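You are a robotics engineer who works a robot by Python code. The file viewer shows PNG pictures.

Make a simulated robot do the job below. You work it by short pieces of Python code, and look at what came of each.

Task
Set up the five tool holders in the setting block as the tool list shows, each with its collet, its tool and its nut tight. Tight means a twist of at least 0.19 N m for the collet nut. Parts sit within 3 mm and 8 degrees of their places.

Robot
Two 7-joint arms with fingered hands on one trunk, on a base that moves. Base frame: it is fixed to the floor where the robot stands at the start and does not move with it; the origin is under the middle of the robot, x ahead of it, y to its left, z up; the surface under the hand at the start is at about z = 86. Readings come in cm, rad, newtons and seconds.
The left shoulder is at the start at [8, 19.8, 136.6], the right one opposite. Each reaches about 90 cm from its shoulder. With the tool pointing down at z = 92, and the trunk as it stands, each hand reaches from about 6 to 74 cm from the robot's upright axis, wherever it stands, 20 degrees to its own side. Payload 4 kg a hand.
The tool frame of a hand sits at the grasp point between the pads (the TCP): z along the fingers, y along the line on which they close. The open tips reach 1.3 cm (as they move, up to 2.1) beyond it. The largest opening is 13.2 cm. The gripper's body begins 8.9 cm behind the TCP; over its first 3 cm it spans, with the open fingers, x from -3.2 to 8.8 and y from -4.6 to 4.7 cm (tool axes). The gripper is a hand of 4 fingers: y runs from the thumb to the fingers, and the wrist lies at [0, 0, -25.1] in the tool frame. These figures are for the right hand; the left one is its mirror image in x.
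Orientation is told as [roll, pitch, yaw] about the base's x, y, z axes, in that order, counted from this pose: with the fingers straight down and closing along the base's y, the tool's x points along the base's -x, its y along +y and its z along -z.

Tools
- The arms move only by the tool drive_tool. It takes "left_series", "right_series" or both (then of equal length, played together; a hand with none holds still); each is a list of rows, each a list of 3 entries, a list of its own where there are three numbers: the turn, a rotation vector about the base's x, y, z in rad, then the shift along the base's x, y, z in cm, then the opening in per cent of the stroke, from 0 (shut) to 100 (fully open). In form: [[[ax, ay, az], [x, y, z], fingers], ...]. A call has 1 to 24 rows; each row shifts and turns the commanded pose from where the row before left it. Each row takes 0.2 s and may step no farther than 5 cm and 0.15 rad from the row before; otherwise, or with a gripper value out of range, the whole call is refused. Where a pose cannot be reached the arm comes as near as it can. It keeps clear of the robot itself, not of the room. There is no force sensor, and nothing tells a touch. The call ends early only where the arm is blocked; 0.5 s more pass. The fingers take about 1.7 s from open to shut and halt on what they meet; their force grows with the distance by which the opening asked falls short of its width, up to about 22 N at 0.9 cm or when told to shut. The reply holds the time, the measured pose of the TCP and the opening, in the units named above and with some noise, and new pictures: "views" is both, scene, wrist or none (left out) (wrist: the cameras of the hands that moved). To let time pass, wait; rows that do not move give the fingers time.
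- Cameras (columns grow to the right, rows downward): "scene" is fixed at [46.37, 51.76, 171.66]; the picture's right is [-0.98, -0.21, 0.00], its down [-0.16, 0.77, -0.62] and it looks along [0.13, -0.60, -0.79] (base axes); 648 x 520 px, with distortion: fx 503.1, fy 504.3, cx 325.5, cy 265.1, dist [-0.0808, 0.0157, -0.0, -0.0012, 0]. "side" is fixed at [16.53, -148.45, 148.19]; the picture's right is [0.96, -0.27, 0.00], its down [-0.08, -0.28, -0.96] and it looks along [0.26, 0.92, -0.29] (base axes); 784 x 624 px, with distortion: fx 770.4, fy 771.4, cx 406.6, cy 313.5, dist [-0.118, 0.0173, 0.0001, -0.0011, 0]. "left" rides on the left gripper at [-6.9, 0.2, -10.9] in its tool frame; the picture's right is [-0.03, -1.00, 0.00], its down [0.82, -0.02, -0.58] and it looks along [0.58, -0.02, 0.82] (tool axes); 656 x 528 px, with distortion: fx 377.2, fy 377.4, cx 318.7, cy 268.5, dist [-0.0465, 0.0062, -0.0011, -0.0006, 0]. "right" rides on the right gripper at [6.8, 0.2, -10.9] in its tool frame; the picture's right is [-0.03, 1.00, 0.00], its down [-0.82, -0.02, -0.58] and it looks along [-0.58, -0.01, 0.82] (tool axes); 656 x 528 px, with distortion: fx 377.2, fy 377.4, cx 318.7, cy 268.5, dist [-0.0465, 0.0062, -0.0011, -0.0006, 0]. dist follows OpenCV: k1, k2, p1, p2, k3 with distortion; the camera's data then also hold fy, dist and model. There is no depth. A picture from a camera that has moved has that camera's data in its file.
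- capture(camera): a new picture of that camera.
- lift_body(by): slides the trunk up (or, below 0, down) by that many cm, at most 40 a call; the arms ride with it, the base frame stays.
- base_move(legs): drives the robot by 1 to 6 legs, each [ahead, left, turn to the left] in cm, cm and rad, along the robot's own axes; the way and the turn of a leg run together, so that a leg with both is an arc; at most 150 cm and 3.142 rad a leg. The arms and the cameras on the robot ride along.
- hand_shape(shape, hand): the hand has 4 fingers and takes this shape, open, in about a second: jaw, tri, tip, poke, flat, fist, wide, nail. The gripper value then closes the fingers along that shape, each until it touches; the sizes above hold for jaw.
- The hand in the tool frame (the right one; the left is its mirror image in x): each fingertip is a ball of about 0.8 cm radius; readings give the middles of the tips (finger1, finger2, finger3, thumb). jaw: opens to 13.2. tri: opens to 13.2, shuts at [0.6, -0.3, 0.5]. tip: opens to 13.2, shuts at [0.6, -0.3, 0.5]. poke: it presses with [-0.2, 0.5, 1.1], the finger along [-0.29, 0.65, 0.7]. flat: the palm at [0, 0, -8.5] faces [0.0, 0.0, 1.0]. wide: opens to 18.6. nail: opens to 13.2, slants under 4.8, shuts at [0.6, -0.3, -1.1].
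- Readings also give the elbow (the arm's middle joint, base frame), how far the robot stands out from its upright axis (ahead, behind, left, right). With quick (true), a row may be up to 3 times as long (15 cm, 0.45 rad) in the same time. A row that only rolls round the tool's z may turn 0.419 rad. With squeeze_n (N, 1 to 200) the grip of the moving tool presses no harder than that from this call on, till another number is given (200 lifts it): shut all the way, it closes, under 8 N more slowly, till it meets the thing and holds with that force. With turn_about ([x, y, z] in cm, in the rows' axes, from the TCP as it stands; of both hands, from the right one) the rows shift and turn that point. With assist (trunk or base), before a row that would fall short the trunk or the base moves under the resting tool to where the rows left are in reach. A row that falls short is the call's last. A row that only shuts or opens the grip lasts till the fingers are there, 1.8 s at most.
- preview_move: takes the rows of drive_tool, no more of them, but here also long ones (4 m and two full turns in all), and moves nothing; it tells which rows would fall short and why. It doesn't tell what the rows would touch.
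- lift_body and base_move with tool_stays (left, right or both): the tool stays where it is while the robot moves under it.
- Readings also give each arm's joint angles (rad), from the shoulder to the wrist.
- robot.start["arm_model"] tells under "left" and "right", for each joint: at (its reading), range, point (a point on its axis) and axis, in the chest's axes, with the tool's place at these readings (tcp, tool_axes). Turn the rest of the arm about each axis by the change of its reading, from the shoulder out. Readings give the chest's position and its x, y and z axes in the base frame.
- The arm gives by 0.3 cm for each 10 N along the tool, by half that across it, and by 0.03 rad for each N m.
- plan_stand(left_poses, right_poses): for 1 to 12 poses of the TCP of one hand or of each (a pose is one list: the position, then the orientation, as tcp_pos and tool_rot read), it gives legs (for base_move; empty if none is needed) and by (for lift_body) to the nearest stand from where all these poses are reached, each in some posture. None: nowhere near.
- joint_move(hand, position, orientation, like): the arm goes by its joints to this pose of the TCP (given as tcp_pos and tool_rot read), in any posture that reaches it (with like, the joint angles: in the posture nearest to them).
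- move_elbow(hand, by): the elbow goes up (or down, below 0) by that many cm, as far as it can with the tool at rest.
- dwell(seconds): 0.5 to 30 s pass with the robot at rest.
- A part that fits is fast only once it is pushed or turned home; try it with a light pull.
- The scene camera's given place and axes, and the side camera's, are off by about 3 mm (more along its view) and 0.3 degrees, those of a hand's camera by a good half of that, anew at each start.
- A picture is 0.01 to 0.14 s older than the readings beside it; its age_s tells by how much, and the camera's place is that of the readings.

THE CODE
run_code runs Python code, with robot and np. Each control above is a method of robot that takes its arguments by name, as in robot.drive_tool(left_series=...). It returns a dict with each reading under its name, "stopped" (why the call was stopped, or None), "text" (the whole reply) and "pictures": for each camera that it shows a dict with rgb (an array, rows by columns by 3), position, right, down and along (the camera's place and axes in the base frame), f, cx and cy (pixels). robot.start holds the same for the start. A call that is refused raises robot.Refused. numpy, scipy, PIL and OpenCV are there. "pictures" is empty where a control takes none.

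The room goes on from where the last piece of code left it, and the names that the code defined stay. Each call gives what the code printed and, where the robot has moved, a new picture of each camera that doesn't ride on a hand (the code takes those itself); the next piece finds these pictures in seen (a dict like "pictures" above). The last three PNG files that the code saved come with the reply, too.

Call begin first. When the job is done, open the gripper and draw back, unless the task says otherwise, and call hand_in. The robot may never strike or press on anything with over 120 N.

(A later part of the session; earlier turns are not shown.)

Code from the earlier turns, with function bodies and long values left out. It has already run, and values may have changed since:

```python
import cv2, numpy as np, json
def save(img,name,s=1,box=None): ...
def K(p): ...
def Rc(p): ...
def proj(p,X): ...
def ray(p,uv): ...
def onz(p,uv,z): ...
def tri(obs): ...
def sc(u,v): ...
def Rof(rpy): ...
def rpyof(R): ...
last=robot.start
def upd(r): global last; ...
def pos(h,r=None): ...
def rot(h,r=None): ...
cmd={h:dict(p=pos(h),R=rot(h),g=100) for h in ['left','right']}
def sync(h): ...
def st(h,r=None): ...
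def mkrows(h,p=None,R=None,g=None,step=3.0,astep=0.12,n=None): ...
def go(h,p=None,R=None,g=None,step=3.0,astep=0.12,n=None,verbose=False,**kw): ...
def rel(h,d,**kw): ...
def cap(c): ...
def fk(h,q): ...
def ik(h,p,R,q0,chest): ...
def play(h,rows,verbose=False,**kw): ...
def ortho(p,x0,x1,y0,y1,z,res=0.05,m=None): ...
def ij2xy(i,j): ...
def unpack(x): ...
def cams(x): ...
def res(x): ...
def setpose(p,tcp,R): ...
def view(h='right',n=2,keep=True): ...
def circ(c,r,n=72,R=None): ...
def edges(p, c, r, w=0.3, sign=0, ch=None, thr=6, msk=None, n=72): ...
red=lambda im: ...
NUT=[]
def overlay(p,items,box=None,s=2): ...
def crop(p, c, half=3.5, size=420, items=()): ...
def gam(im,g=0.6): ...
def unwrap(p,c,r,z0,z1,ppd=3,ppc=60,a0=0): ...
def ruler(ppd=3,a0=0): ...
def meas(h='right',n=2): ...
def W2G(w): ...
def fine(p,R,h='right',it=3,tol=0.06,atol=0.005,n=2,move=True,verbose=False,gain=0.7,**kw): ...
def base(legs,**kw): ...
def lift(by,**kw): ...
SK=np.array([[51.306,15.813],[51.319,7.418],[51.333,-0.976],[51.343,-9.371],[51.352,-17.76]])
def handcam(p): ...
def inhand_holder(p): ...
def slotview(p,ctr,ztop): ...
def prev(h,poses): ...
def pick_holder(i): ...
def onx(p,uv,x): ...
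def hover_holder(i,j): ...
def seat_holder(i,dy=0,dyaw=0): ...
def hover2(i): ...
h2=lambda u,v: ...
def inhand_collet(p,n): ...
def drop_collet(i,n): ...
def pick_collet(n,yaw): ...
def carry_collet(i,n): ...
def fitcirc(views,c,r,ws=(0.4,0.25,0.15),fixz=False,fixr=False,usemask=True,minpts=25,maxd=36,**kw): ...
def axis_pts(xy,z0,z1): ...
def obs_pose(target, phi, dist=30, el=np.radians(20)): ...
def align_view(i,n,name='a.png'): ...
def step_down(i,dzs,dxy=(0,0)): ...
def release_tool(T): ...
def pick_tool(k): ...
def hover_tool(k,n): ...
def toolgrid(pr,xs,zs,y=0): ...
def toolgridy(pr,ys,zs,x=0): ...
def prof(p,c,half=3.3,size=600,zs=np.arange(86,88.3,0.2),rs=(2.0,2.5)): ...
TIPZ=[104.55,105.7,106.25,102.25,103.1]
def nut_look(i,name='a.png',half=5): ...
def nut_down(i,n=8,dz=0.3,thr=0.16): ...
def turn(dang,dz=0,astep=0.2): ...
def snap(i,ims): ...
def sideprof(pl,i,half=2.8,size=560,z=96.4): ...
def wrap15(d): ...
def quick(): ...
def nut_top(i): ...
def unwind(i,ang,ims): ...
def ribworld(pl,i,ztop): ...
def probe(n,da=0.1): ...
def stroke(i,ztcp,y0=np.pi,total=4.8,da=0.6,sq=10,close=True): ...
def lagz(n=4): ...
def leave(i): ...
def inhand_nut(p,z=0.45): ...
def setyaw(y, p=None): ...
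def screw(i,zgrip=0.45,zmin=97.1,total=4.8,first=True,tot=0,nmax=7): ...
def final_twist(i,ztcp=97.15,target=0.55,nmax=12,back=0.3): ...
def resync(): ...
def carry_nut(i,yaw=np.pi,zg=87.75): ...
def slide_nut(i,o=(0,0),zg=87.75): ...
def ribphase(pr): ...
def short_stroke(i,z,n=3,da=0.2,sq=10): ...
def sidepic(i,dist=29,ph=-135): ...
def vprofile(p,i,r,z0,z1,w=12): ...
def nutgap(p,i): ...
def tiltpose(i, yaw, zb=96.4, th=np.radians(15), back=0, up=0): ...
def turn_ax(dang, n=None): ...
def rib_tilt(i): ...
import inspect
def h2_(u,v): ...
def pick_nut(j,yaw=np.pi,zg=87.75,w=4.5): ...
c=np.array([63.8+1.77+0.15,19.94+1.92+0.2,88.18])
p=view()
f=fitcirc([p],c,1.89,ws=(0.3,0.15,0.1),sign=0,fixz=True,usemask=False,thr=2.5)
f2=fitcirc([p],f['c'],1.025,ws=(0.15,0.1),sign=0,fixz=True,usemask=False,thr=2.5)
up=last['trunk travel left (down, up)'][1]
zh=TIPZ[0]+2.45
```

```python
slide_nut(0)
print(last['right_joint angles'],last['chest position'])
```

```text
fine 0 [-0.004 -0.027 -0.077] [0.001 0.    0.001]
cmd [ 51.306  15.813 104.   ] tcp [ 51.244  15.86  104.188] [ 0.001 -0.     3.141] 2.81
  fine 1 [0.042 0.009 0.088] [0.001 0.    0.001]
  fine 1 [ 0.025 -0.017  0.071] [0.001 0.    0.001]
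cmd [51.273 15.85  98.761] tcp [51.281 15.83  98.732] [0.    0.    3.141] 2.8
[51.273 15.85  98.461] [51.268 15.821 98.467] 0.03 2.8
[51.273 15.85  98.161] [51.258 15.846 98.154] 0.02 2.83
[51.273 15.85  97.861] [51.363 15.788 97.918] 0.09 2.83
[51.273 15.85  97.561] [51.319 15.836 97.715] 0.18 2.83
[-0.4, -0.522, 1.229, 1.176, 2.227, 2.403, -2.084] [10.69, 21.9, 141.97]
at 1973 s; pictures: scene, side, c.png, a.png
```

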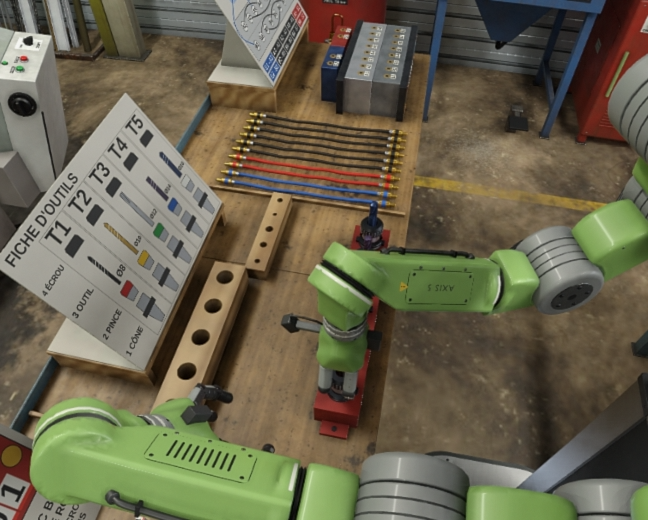

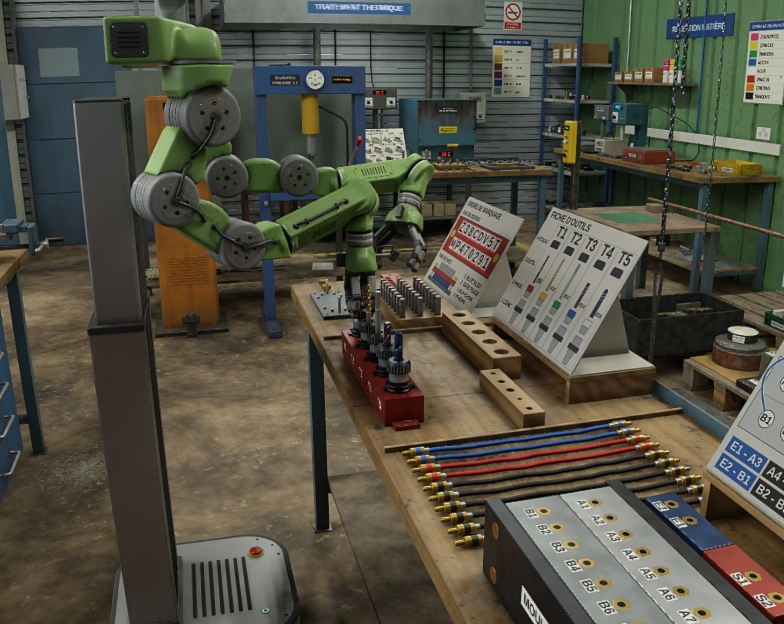

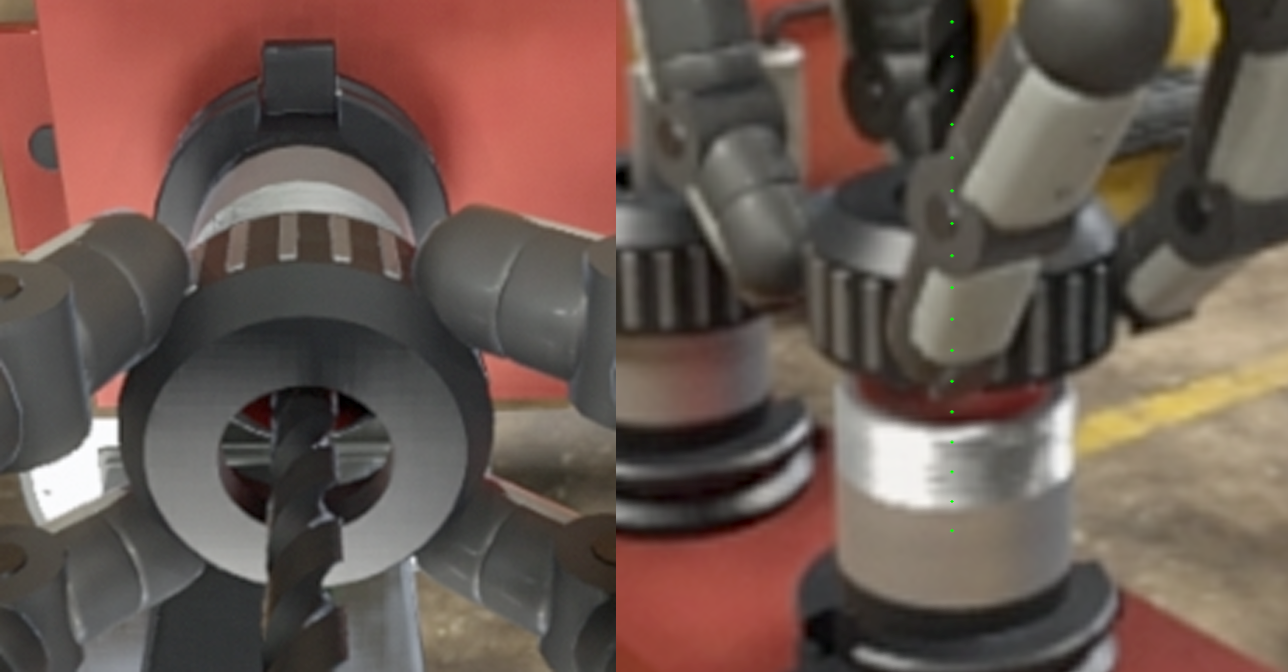

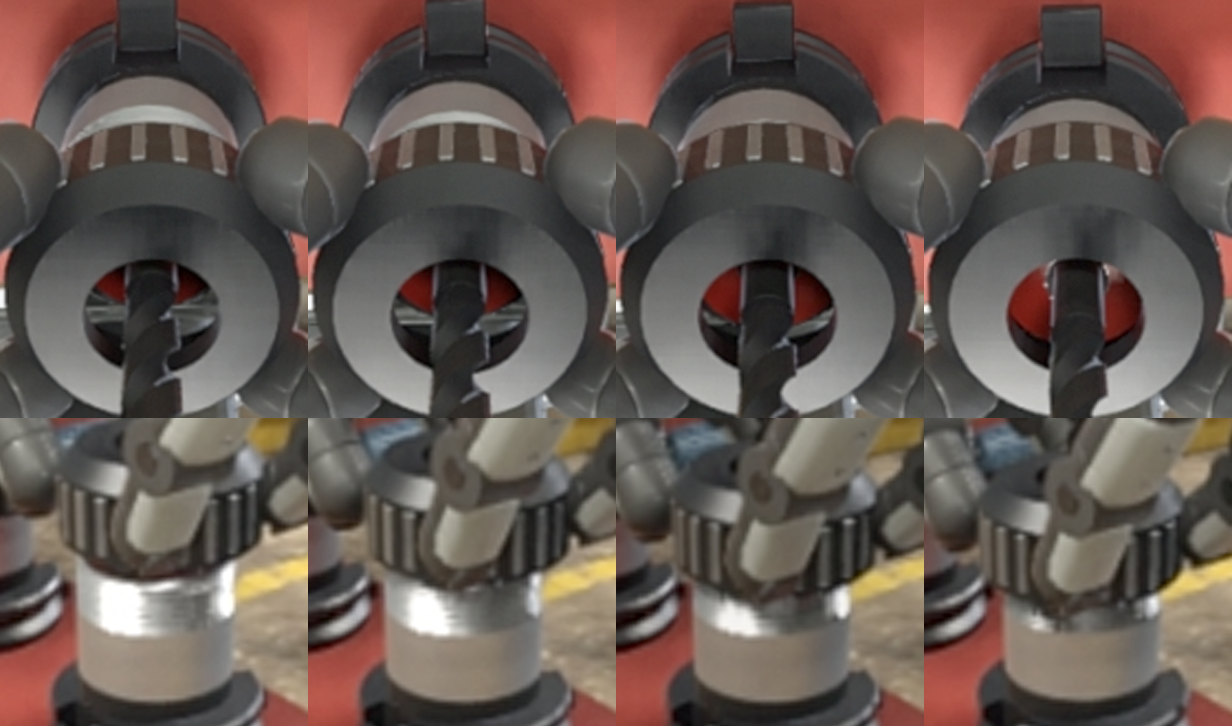

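```python
rel('right',[0,0,-0.12])
slip,tot=screw(0,zmin=97.12)
print(slip,tot,last['right_joint angles'])
```

```text
[(0.6, 0.1, 11, 2.84), (0.6, 0.6, 11, 2.84), (0.6, -0.0, 8, 2.87), (0.6, -0.2, 12, 2.89), (0.6, 0.3, 13, 2.91), (0.6, -0.1, 14, 2.91), (0.6, -0.6, 13, 2.87), (0.6, 0.5, 10, 2.84)] [51.17 15.94 97.5 ]
stroke 0 slip False total 4.8
nut top (np.float64(98.1691942094286), {'c': array([-0.116,  0.041,  0.471]), 'r': 1.03, 'nv': 1, 'n': 58, 'med': 0.003}) [51.273 15.827 97.698]
  fine 0 [ 0.035 -0.01  -0.011] [-0.003  0.001  0.003]
[(0.6, 2.5, 15, 2.73), (0.1, 0.5, 14, 2.73), (0.6, -0.4, 13, 2.68), (0.6, 0.7, 11, 2.67), (0.6, 0.1, 14, 2.67), (0.6, 0.1, 17, 2.71), (0.6, -0.2, 16, 2.8), (0.6, -1.1, 14, 2.75), (0.5, 0.8, 12, 2.69)] [51.09 15.83 97.57]
stroke 1 slip False total 9.6
nut top (np.float64(98.00910519952312), {'c': array([-0.086,  0.111,  0.352]), 'r': 1.03, 'nv': 1, 'n': 57, 'med': 0.003}) [51.234 15.906 97.657]
  fine 2 [-0.012  0.054 -0.003] [0.003 0.002 0.001]
[(0.6, 1.4, 12, 2.79), (0.6, -0.4, 10, 2.74), (0.6, -0.2, 9, 2.74), (0.6, -0.0, 12, 2.67), (0.6, 0.5, 14, 2.67), (0.6, -0.2, 14, 2.66), (0.6, -0.1, 15, 2.7), (0.6, 0.5, 12, 2.7)] [51.28 15.77 97.5 ]
stroke 2 slip False total 14.4
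nut top (np.float64(97.94008890402108), {'c': array([-0.063, -0.06 ,  0.354]), 'r': 1.03, 'nv': 1, 'n': 55, 'med': 0.003}) [51.295 15.68  97.586]
  fine 1 [ 0.02   0.039 -0.061] [-0.004  0.001  0.002]
[(0.6, -0.1, 15, 2.78), (0.6, -0.4, 14, 2.82), (0.6, 1.2, 11, 2.75), (0.6, 0.0, 16, 2.81), (0.6, -0.3, 14, 2.79), (0.6, -0.8, 15, 2.82), (0.6, 0.0, 15, 2.82), (0.6, 0.1, 14, 2.74)] [51.28 15.96 97.37]
stroke 3 slip False total 19.2
nut top (np.float64(97.73460026835222), {'c': array([-0.069,  0.06 ,  0.275]), 'r': 1.03, 'nv': 1, 'n': 51, 'med': 0.003}) [51.274 15.792 97.459]
  fine 0 [ 0.032  0.023 -0.118] [-0.002 -0.003  0.   ]
[(0.6, 0.8, 12, 2.71), (0.6, 0.2, 11, 2.7), (0.6, 0.4, 9, 2.69), (0.6, 0.0, 12, 2.69), (0.6, 0.0, 15, 2.69), (0.6, -0.1, 15, 2.69), (0.6, -0.0, 14, 2.67), (0.6, -0.5, 11, 2.66)] [51.21 15.86 97.35]
stroke 4 slip False total 24.0
nut top (np.float64(97.77512214264442), {'c': array([-0.161,  0.073,  0.215]), 'r': 1.03, 'nv': 1, 'n': 61, 'med': 0.004}) [51.222 15.911 97.56 ]
  fine 2 [-0.037  0.026 -0.156] [ 0.004 -0.002  0.004]
[(0.6, -0.3, 13, 2.67), (0.6, -0.7, 12, 2.74), (0.6, -0.6, 10, 2.77), (0.6, 0.2, 14, 2.78), (0.6, 0.3, 18, 2.68), (0.6, 2.0, 16, 2.67), (0.1, 0.1, 17, 2.67), (0.6, -3.0, 14, 2.71), (0.1, 5.2, 14, 2.73), (0.1, 1.1, 15, 2.73), (0.3, 3.0, 13, 2.72)] [51.32 15.84 97.34]
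stroke 5 slip False total 28.8
nut top (np.float64(97.61971024452215), {'c': array([-0.117,  0.083,  0.334]), 'r': 1.03, 'nv': 1, 'n': 63, 'med': 0.004}) [51.327 15.799 97.286]
  fine 2 [ 0.097 -0.122  0.01 ] [ 0.003 -0.001 -0.006]
[(0.6, 3.9, 14, 2.63), (0.1, 5.5, 12, 2.63), (0.1, 1.0, 13, 2.63), (0.6, 6.0, 3, 2.62), (0.1, 5.8, 10, 2.73), (0.1, 5.0, 10, 2.71)] [51.34 16.28 97.2 ]
stroke 6 slip True total 30.4
True 30.400000000000002 [-0.403, -0.506, 1.169, 1.178, 2.292, 2.321, -0.436]
at 2094 s; pictures: scene, side, a.png
```

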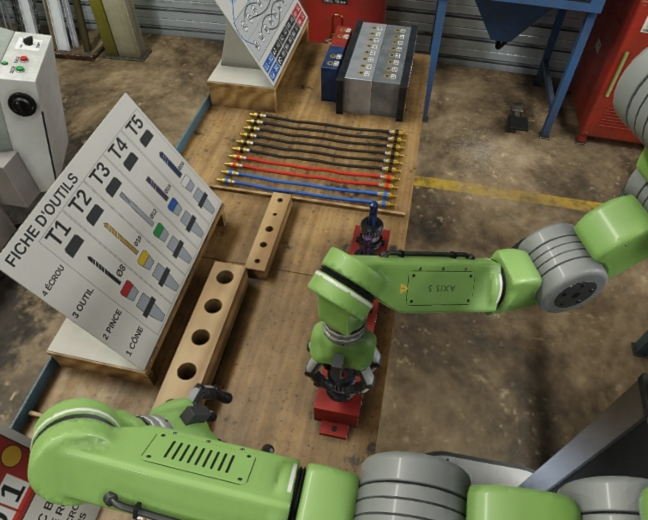

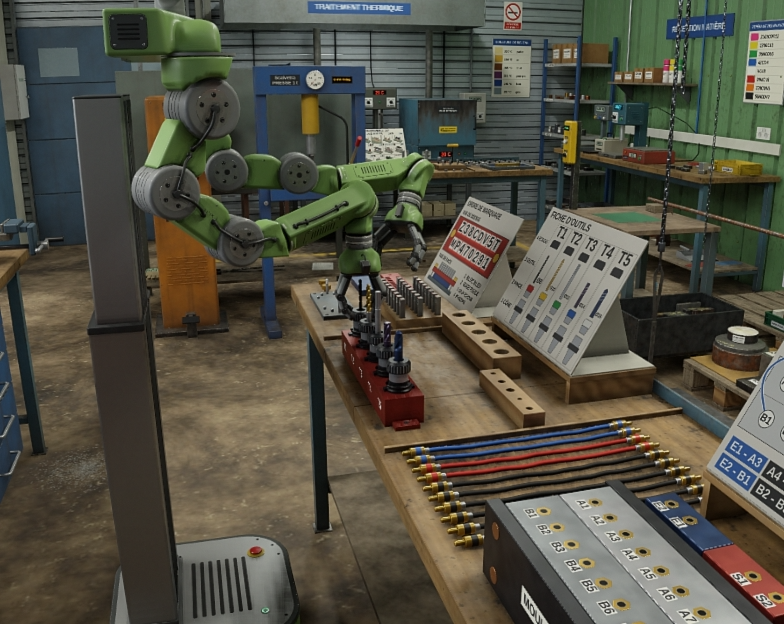

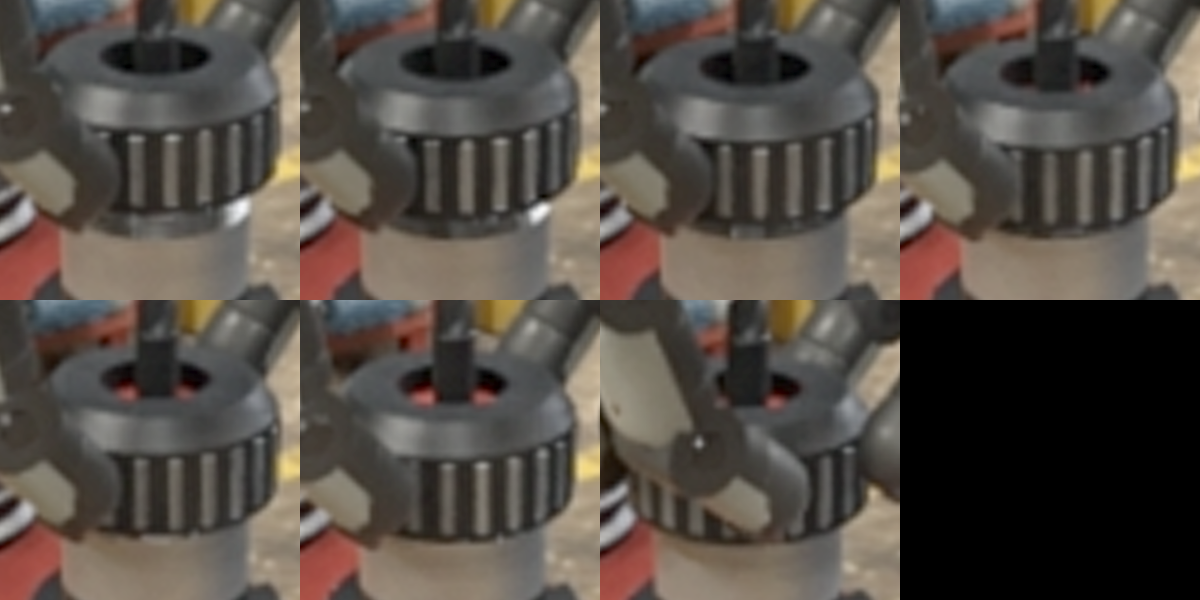

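```python
go('right',g=W2G(4.3))
pr,pl=nut_look(0,'a.png')
resync()
final_twist(0,ztcp=97.15,target=0.9,nmax=10)
```

```text
cmd [51.305 15.88  96.326] tcp [51.291 15.898 97.095] [-0.002 -0.004  1.547] 4.37
left cmd-meas [ 0.032 -0.104 -0.307]
right cmd-meas [ 0.014 -0.018 -0.769]
  fine 2 [ 0.036 -0.019  0.031] [-0.003  0.004  0.001]
zero 0.0035420882990282675
0 slip 0.5 of 3.4 0.02 Nm 2.67 [51.23 15.74 97.07]
1 slip 2.1 of 3.4 0.46 Nm 2.67 [51.23 15.73 97.09]
2 slip 0.7 of 3.4 0.64 Nm 2.67 [51.22 15.73 97.1 ]
3 slip 0.2 of 3.4 0.68 Nm 2.67 [51.24 15.73 97.1 ]
4 slip 0.4 of 3.4 0.65 Nm 2.6 [51.23 15.72 97.11]
5 slip -0.0 of 3.4 0.73 Nm 2.61 [51.23 15.73 97.11]
6 slip 0.2 of 3.4 0.68 Nm 2.61 [51.23 15.73 97.1 ]
7 slip 0.3 of 3.4 0.90 Nm 2.61 [51.22 15.73 97.11]
8 slip 0.3 of 3.4 0.74 Nm 2.61 [51.2  15.74 97.11]
9 slip 0.4 of 3.4 1.04 Nm 2.61 [51.2  15.74 97.11]
cmd [51.306 15.809 97.152] tcp [51.19  15.714 97.147] [-0.001  0.008  1.023] 2.61
zero after -0.00254184476701708
top 97.68263544310442 {'c': array([-0.012, -0.064,  0.545]), 'r': 1.03, 'nv': 1, 'n': 53, 'med': 0.003}
at 2138 s; pictures: scene, side, a.png, b.png
```

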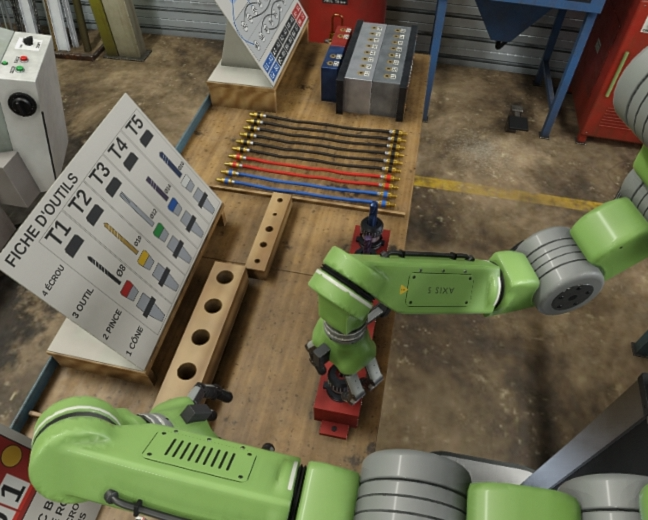

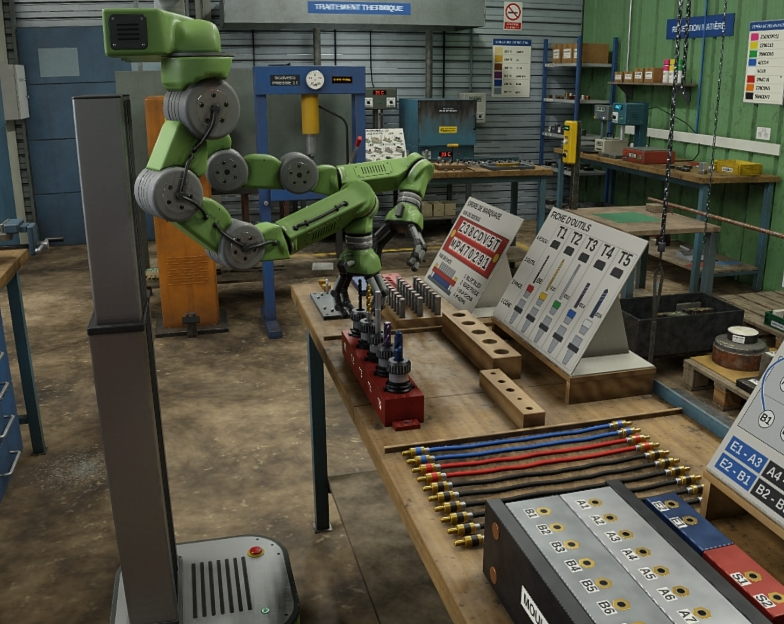

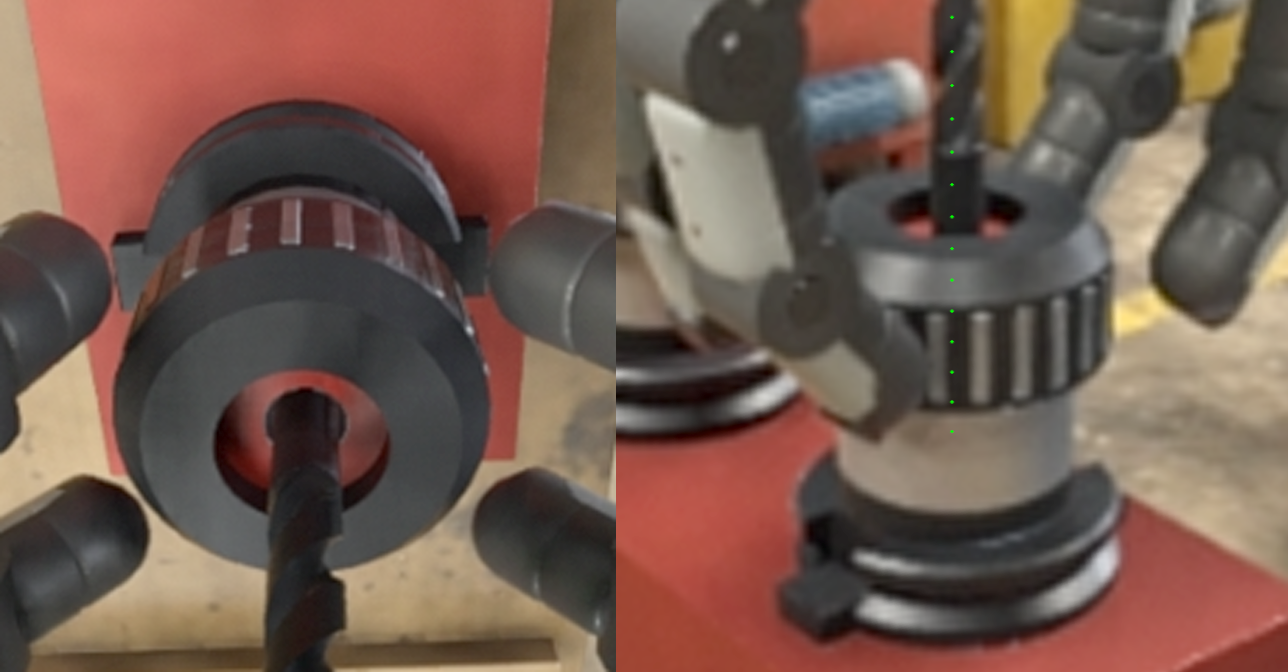

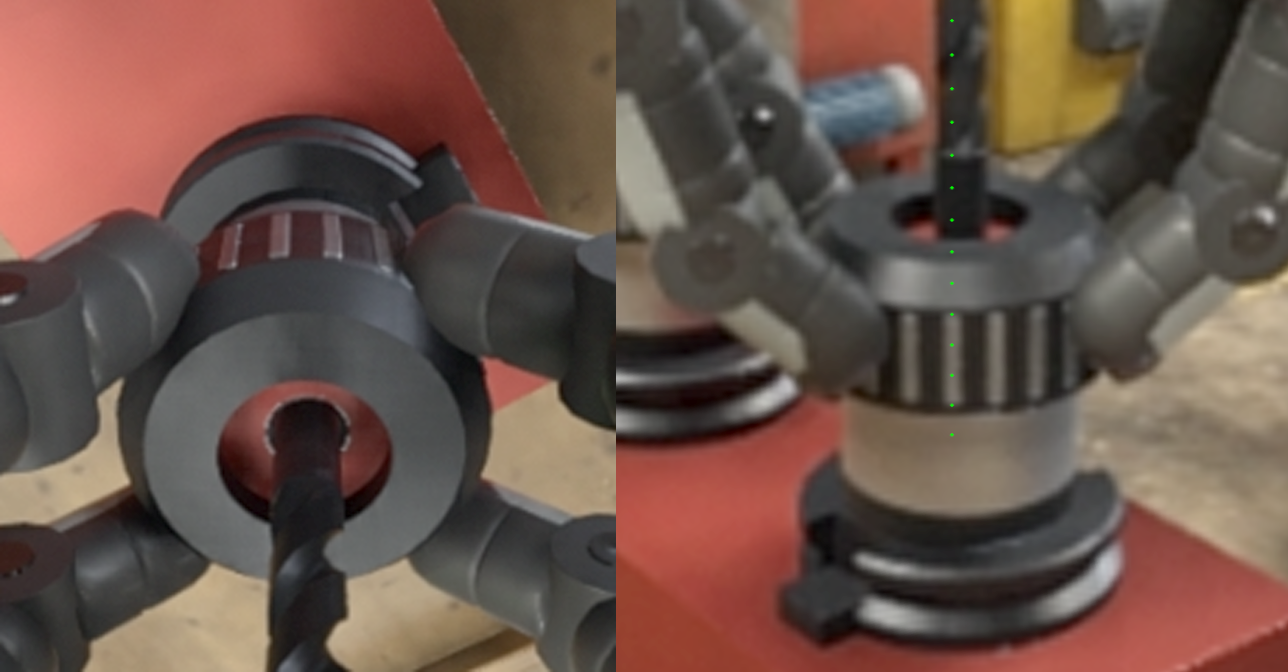

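```python
resync()
leave(0)
go('right',[63,8,107],None)
p=sidepic(0); print(nutgap(p,0)); P_T1=p
save(gam(crop(p,[*SK[0],96],9,800,[]),0.8),'a.png')
```

```text
left cmd-meas [0.02 0.09 0.08]
right cmd-meas [ 0.104 -0.108  0.015]
(np.float64(95.49), np.float64(93.69), np.float64(1.8))
at 2147 s; pictures: scene, side, a.png
```

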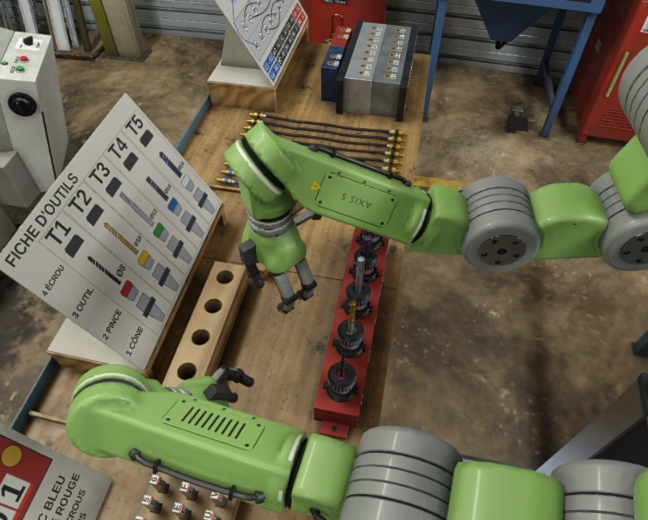

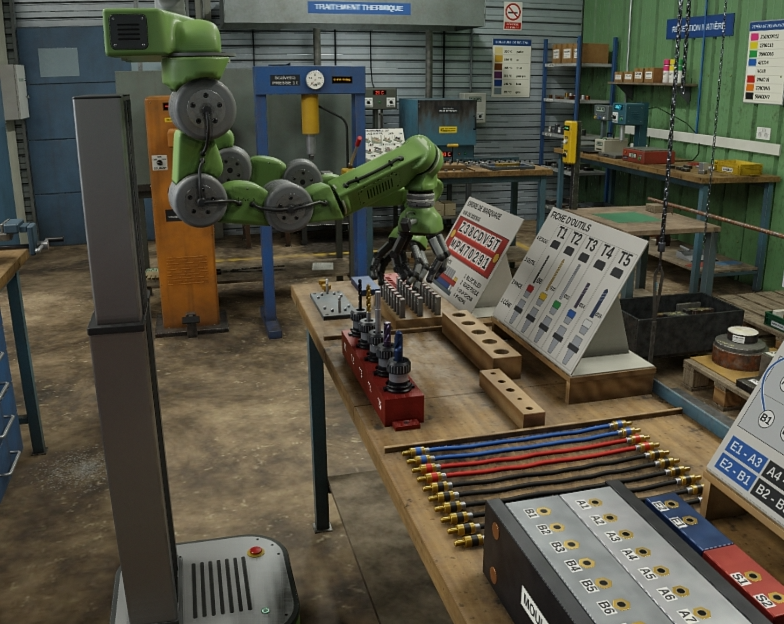

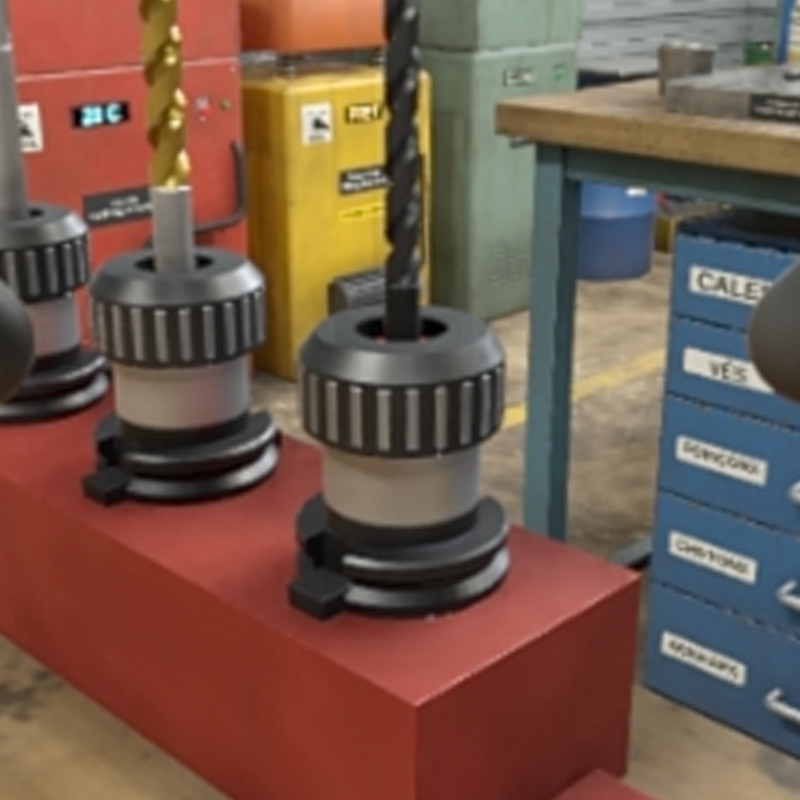

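```python
tpL,RL,cp=obs_pose([*SK[0],98],np.radians(-128),dist=33); go('left',tpL,RL)
go('right',[63,8,108.5],[0,0,np.pi/2],g=W2G(4.5))
base([[0,-17.4,0]])
i=2
go('right',[60,SK[i][1],108.5],[0,0,np.pi])
go('right',[*SK[i],108.3],[0,0,np.pi],step=1.5)
fine([*SK[i],108.3],[0,0,np.pi],it=1,move=False)
go('right',cmd['right']['p']+[0,0,-9.8],step=1.2)
fine([*SK[i],98.5],[0,0,np.pi],it=2,move=False)
def avgview(n=4):
    p=view(keep=False,n=1); ims=[p['rgb']]+[cap('right')['rgb'] for k in range(n-1)]
    p['rgb']=np.mean(ims,0).round().astype(np.uint8); return p
q1=avgview(); turn(-np.pi,astep=0.3); q2=avgview()
save(np.hstack([gam(overlay(q,[],(260,180,380,300),6),0.6) for q in (q1,q2)]),'a.png')
print(last['right_joint angles'],q1['tcp'],q2['tcp'])
```

```text
base [10.22, 4.14, 0.002] [10.69, 4.37, 143.2] [63.12, -9.6, 108.42]
  fine 1 [-0.019  0.067 -0.073] [-0.002  0.003  0.004]
  fine 2 [-0.081 -0.011 -0.075] [-0.    -0.006 -0.002]
[-0.422, -0.309, 0.85, 1.452, 2.037, 2.644, 0.885] [51.421 -0.962 98.575] [51.365 -0.861 98.662]
at 2171 s; pictures: scene, side, a.png
```

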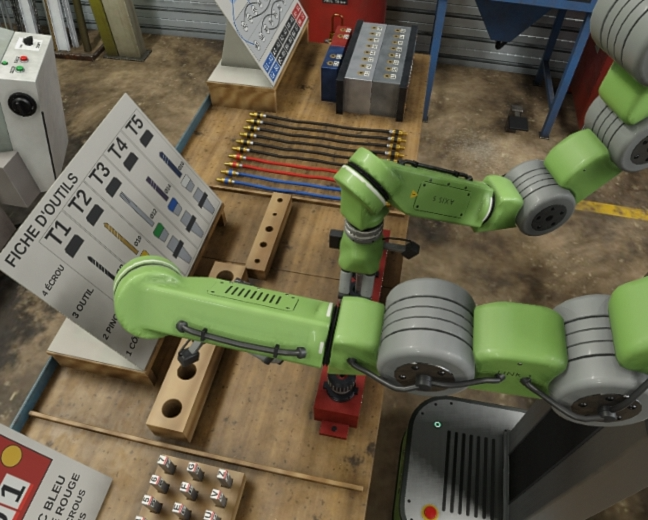

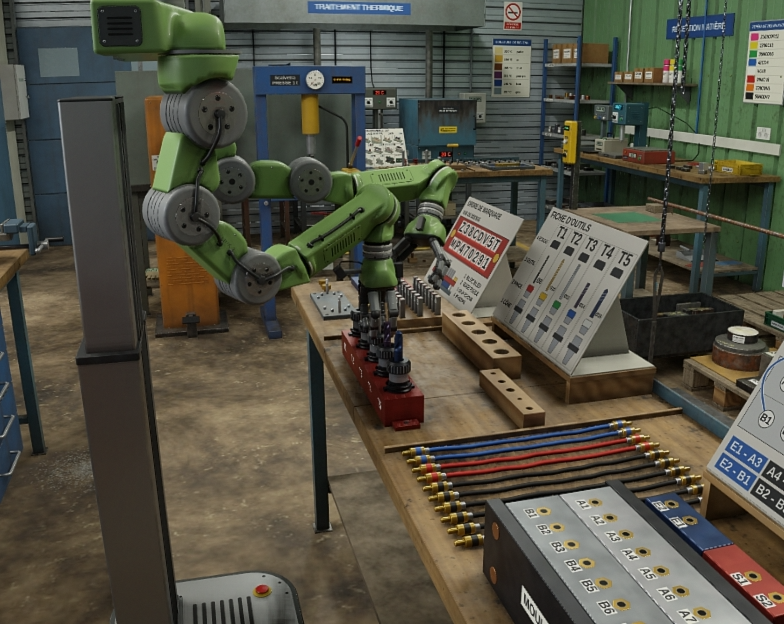

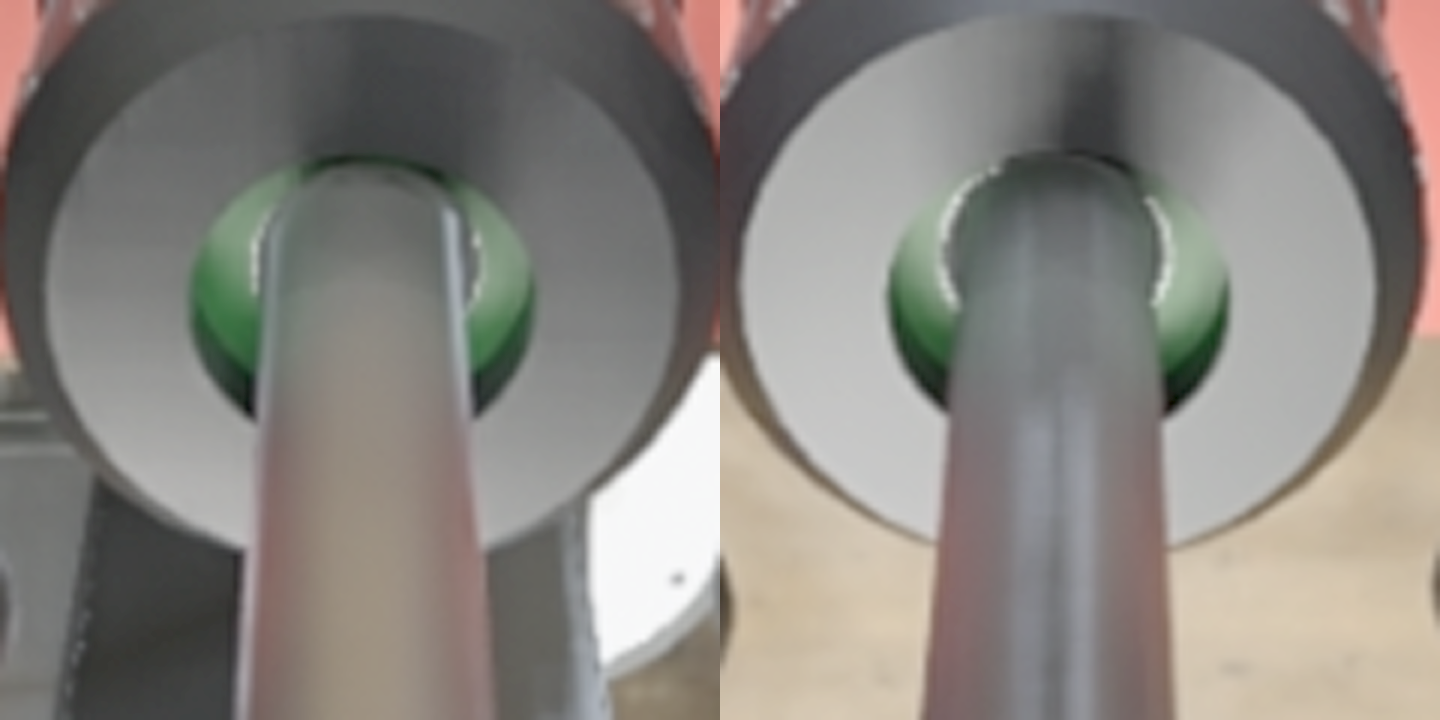

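```python
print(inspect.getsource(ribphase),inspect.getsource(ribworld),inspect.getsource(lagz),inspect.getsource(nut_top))
turn(0.6,astep=0.3); turn(-0.1)
y_=rpyof(cmd['right']['R'])[2]
go('right',cmd['right']['p']+[0,0,-0.7],g=W2G(4.0),step=0.4)
fine([*SK[2],97.72],[0,0,y_],move=False,it=2,atol=0.01)
pm,_=meas(n=2); off=pm[2]-cmd['right']['p'][2]
for k in range(3):
    rel('right',[0,0,-0.12]); pm,_=meas(n=3); print(cmd['right']['p'][2]+off,pm[2])
pr,pl=nut_look(2,'a.png')
pr,f=nut_top(2); print(f,pr['tcp'])
```

```text
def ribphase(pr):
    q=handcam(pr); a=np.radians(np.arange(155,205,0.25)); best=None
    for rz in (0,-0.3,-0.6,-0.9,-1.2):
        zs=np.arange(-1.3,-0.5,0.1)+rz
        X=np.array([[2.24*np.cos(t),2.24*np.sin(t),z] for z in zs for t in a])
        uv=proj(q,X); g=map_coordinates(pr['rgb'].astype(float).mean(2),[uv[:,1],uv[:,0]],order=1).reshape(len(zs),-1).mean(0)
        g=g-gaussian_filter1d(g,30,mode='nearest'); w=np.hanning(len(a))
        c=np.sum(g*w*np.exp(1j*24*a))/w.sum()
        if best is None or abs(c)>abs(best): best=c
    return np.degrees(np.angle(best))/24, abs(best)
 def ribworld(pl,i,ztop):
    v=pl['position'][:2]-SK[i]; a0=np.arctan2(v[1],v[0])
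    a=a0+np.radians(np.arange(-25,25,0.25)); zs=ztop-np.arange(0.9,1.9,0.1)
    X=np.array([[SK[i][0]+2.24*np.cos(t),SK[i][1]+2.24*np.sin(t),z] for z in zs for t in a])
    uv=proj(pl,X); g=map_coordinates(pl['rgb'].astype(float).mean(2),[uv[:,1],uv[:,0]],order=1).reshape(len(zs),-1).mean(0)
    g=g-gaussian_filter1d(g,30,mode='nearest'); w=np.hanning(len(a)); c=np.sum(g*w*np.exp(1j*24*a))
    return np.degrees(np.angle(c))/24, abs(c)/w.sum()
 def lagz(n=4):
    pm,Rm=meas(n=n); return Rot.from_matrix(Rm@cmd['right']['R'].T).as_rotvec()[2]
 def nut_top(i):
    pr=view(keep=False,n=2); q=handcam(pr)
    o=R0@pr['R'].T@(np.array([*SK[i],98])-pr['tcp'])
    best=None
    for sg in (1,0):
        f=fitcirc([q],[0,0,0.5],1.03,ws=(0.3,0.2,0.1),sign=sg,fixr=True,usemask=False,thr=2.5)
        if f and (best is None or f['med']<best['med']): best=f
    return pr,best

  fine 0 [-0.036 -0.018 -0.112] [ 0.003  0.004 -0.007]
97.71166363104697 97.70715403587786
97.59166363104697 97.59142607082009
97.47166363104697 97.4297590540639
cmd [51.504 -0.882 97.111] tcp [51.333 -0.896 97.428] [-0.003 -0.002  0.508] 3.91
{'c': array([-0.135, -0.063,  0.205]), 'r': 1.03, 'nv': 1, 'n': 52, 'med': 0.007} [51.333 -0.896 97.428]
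at 2184 s; pictures: scene, side, a.png
```

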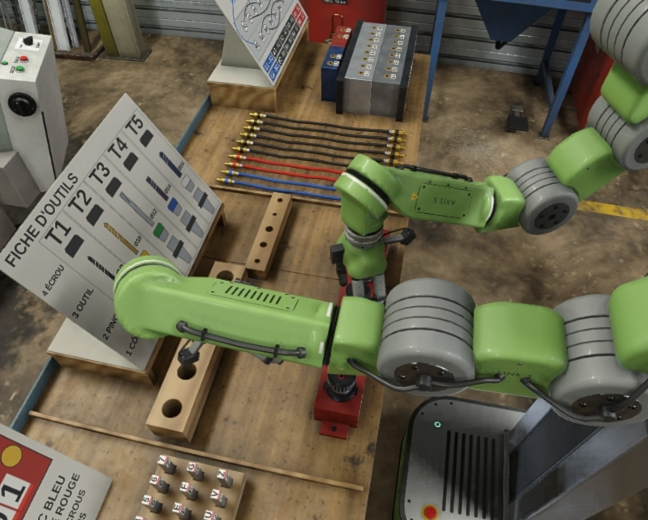

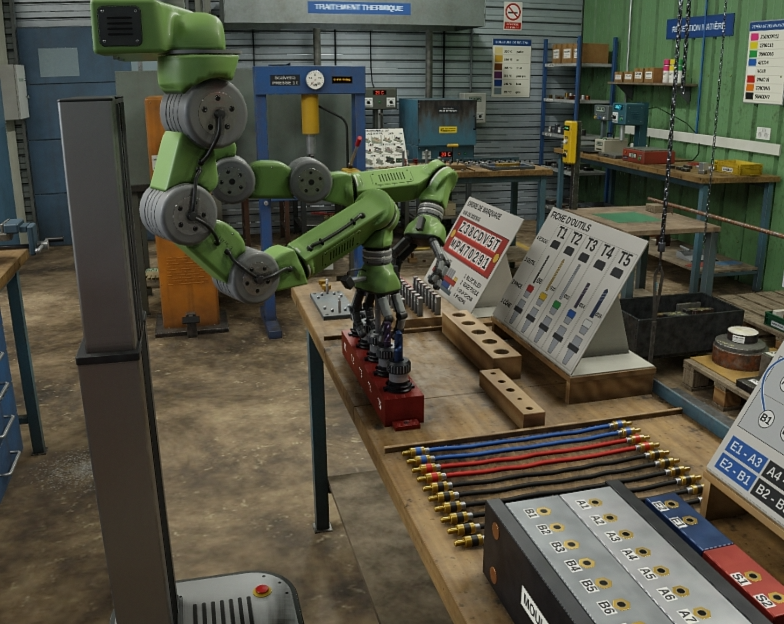

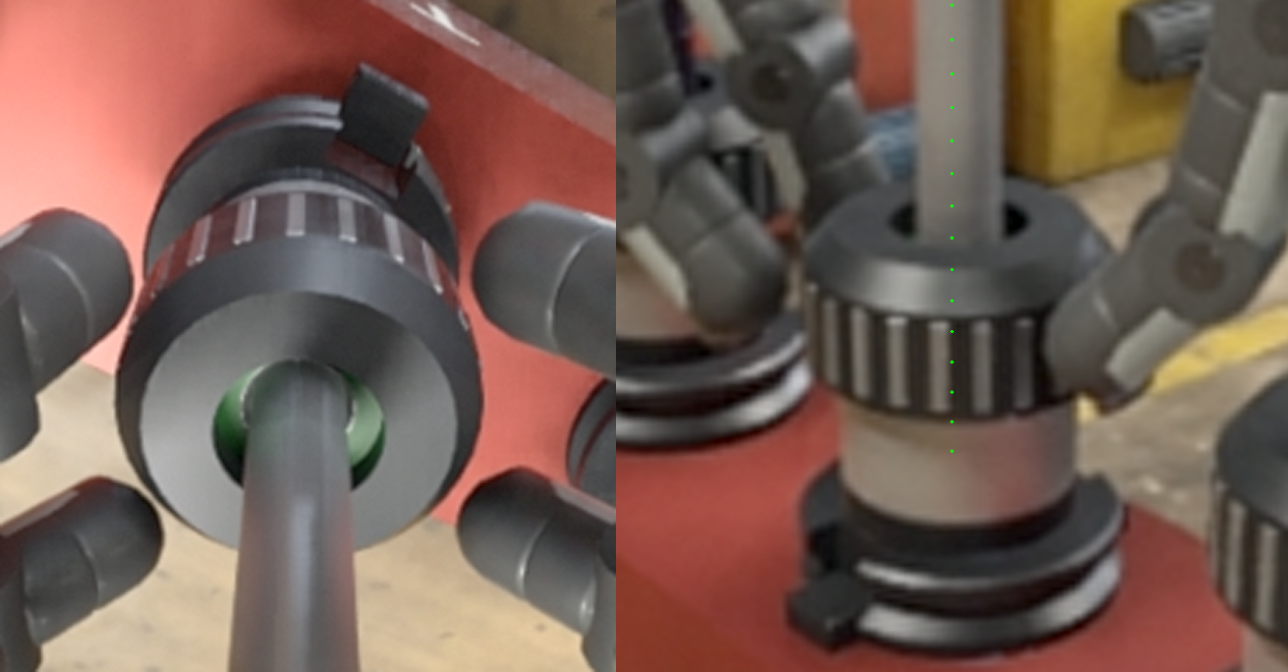

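```python
pm,_=meas(n=3); off=pm[2]-cmd['right']['p'][2]
for k in range(4):
    rel('right',[0,0,-0.1]); pr,f=nut_top(2); pm,_=meas(n=2); lag=(pm[2]+pr['tcp'][2])/2-cmd['right']['p'][2]-off
    print(round(cmd['right']['p'][2]+off,3),pm[2].round(3),round(lag,3),f['c'])
    if lag>0.12: break
pl=cap('left')
save(gam(crop(pl,[*SK[2],102],7,800,[]),0.7),'a.png')
```

```text
97.326 97.384 0.057 [-0.155 -0.065  0.259]
97.226 97.325 0.098 [-0.107  0.012  0.322]
97.126 97.289 0.162 [-0.127 -0.004  0.356]
at 2193 s; pictures: scene, side, a.png
```

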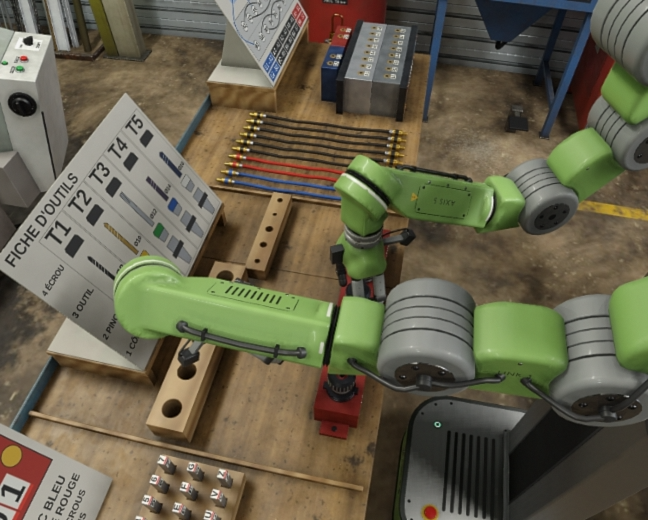

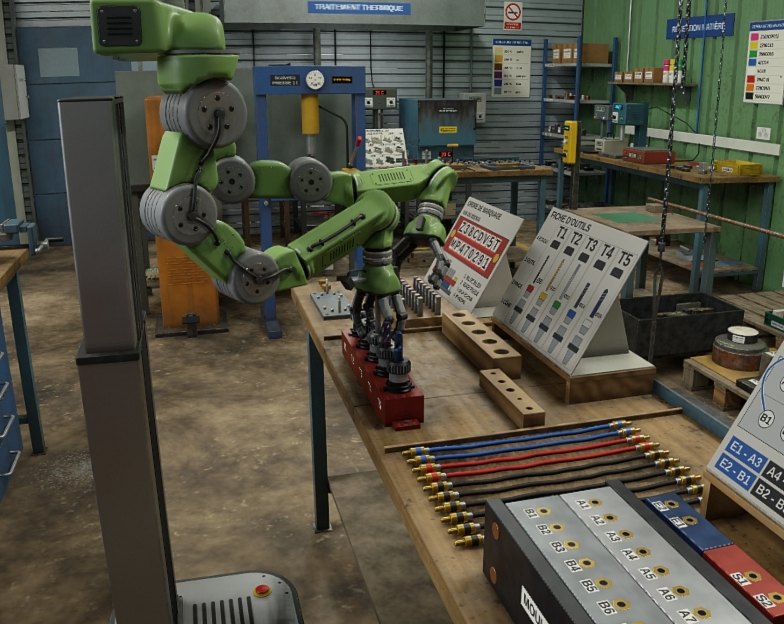

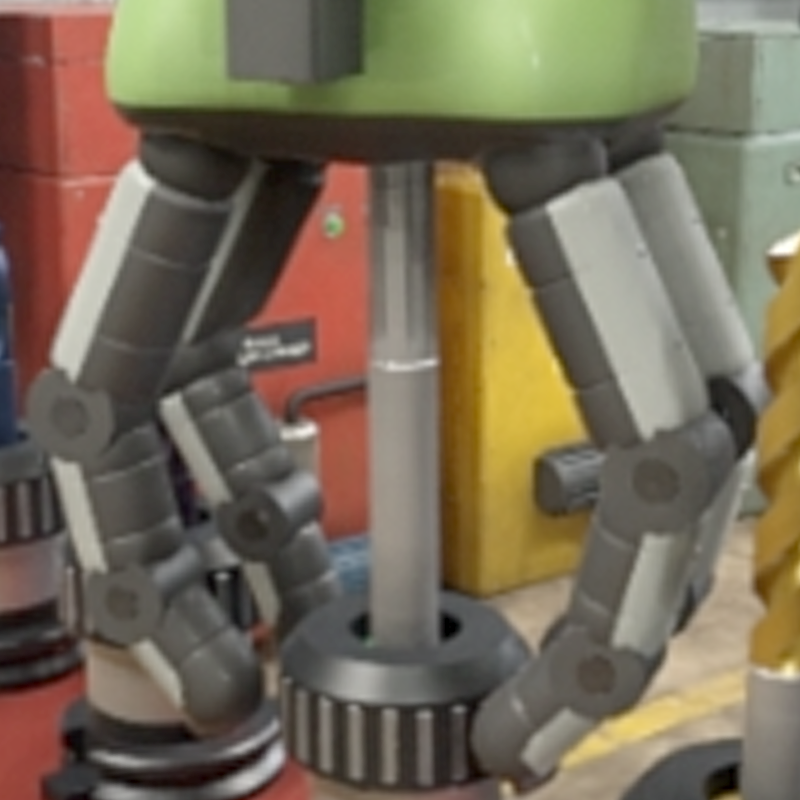

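```python
rel('right',[0,0,0.08])
def twist_test(i,n,da,target=1.0,ztop=97.66,close=True,l0=None,sq=200):
    if close:
        turn(np.sign(da)*0.07); l0=lagz(3); turn(np.sign(da)*0.05); l0=(l0+lagz(3))/2; print('zero',l0)
        go('right',g=0,squeeze_n=sq)
    ph,_=ribphase(quick()); pw,_=ribworld(cap('left'),i,ztop); hi=0; W=0
    for k in range(n):
        turn(da); l=lagz(3); p2,amp=ribphase(quick()); d=wrap15(p2-ph); ph=p2; tq=(l-l0)/0.03
        w2,aw=ribworld(cap('left'),i,ztop); dw=wrap15(w2-pw); pw=w2; W+=dw
        print(k,'slip %.1f, nut turned %.1f (amp %.0f) of %.1f, sum %.1f'%(d,dw,aw,np.degrees(da),W),'%.2f Nm'%tq,last['right_grip_width'],pos('right'))
        hi=hi+1 if abs(tq)>target else 0
        if hi>=2: break
    return l0
l0=twist_test(2,8,-0.06)
pr,pl=nut_look(2,'a.png')
```

```text
zero 0.0051068322486705585
0 slip 2.6, nut turned -4.8 (amp 9) of -3.4, sum -4.8 0.24 Nm 2.73 [51.46 -0.9  97.24]
1 slip 2.8, nut turned -0.6 (amp 4) of -3.4, sum -5.4 0.71 Nm 2.68 [51.46 -0.9  97.25]
2 slip 1.9, nut turned 2.3 (amp 2) of -3.4, sum -3.2 1.29 Nm 2.74 [51.44 -0.92 97.24]
3 slip 3.2, nut turned -0.2 (amp 6) of -3.4, sum -3.3 1.51 Nm 2.8 [51.47 -0.9  97.25]
cmd [51.504 -0.882 96.891] tcp [51.41  -0.914 97.255] [-0.004 -0.     0.192] 2.8
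at 2209 s; pictures: scene, side, a.png
```

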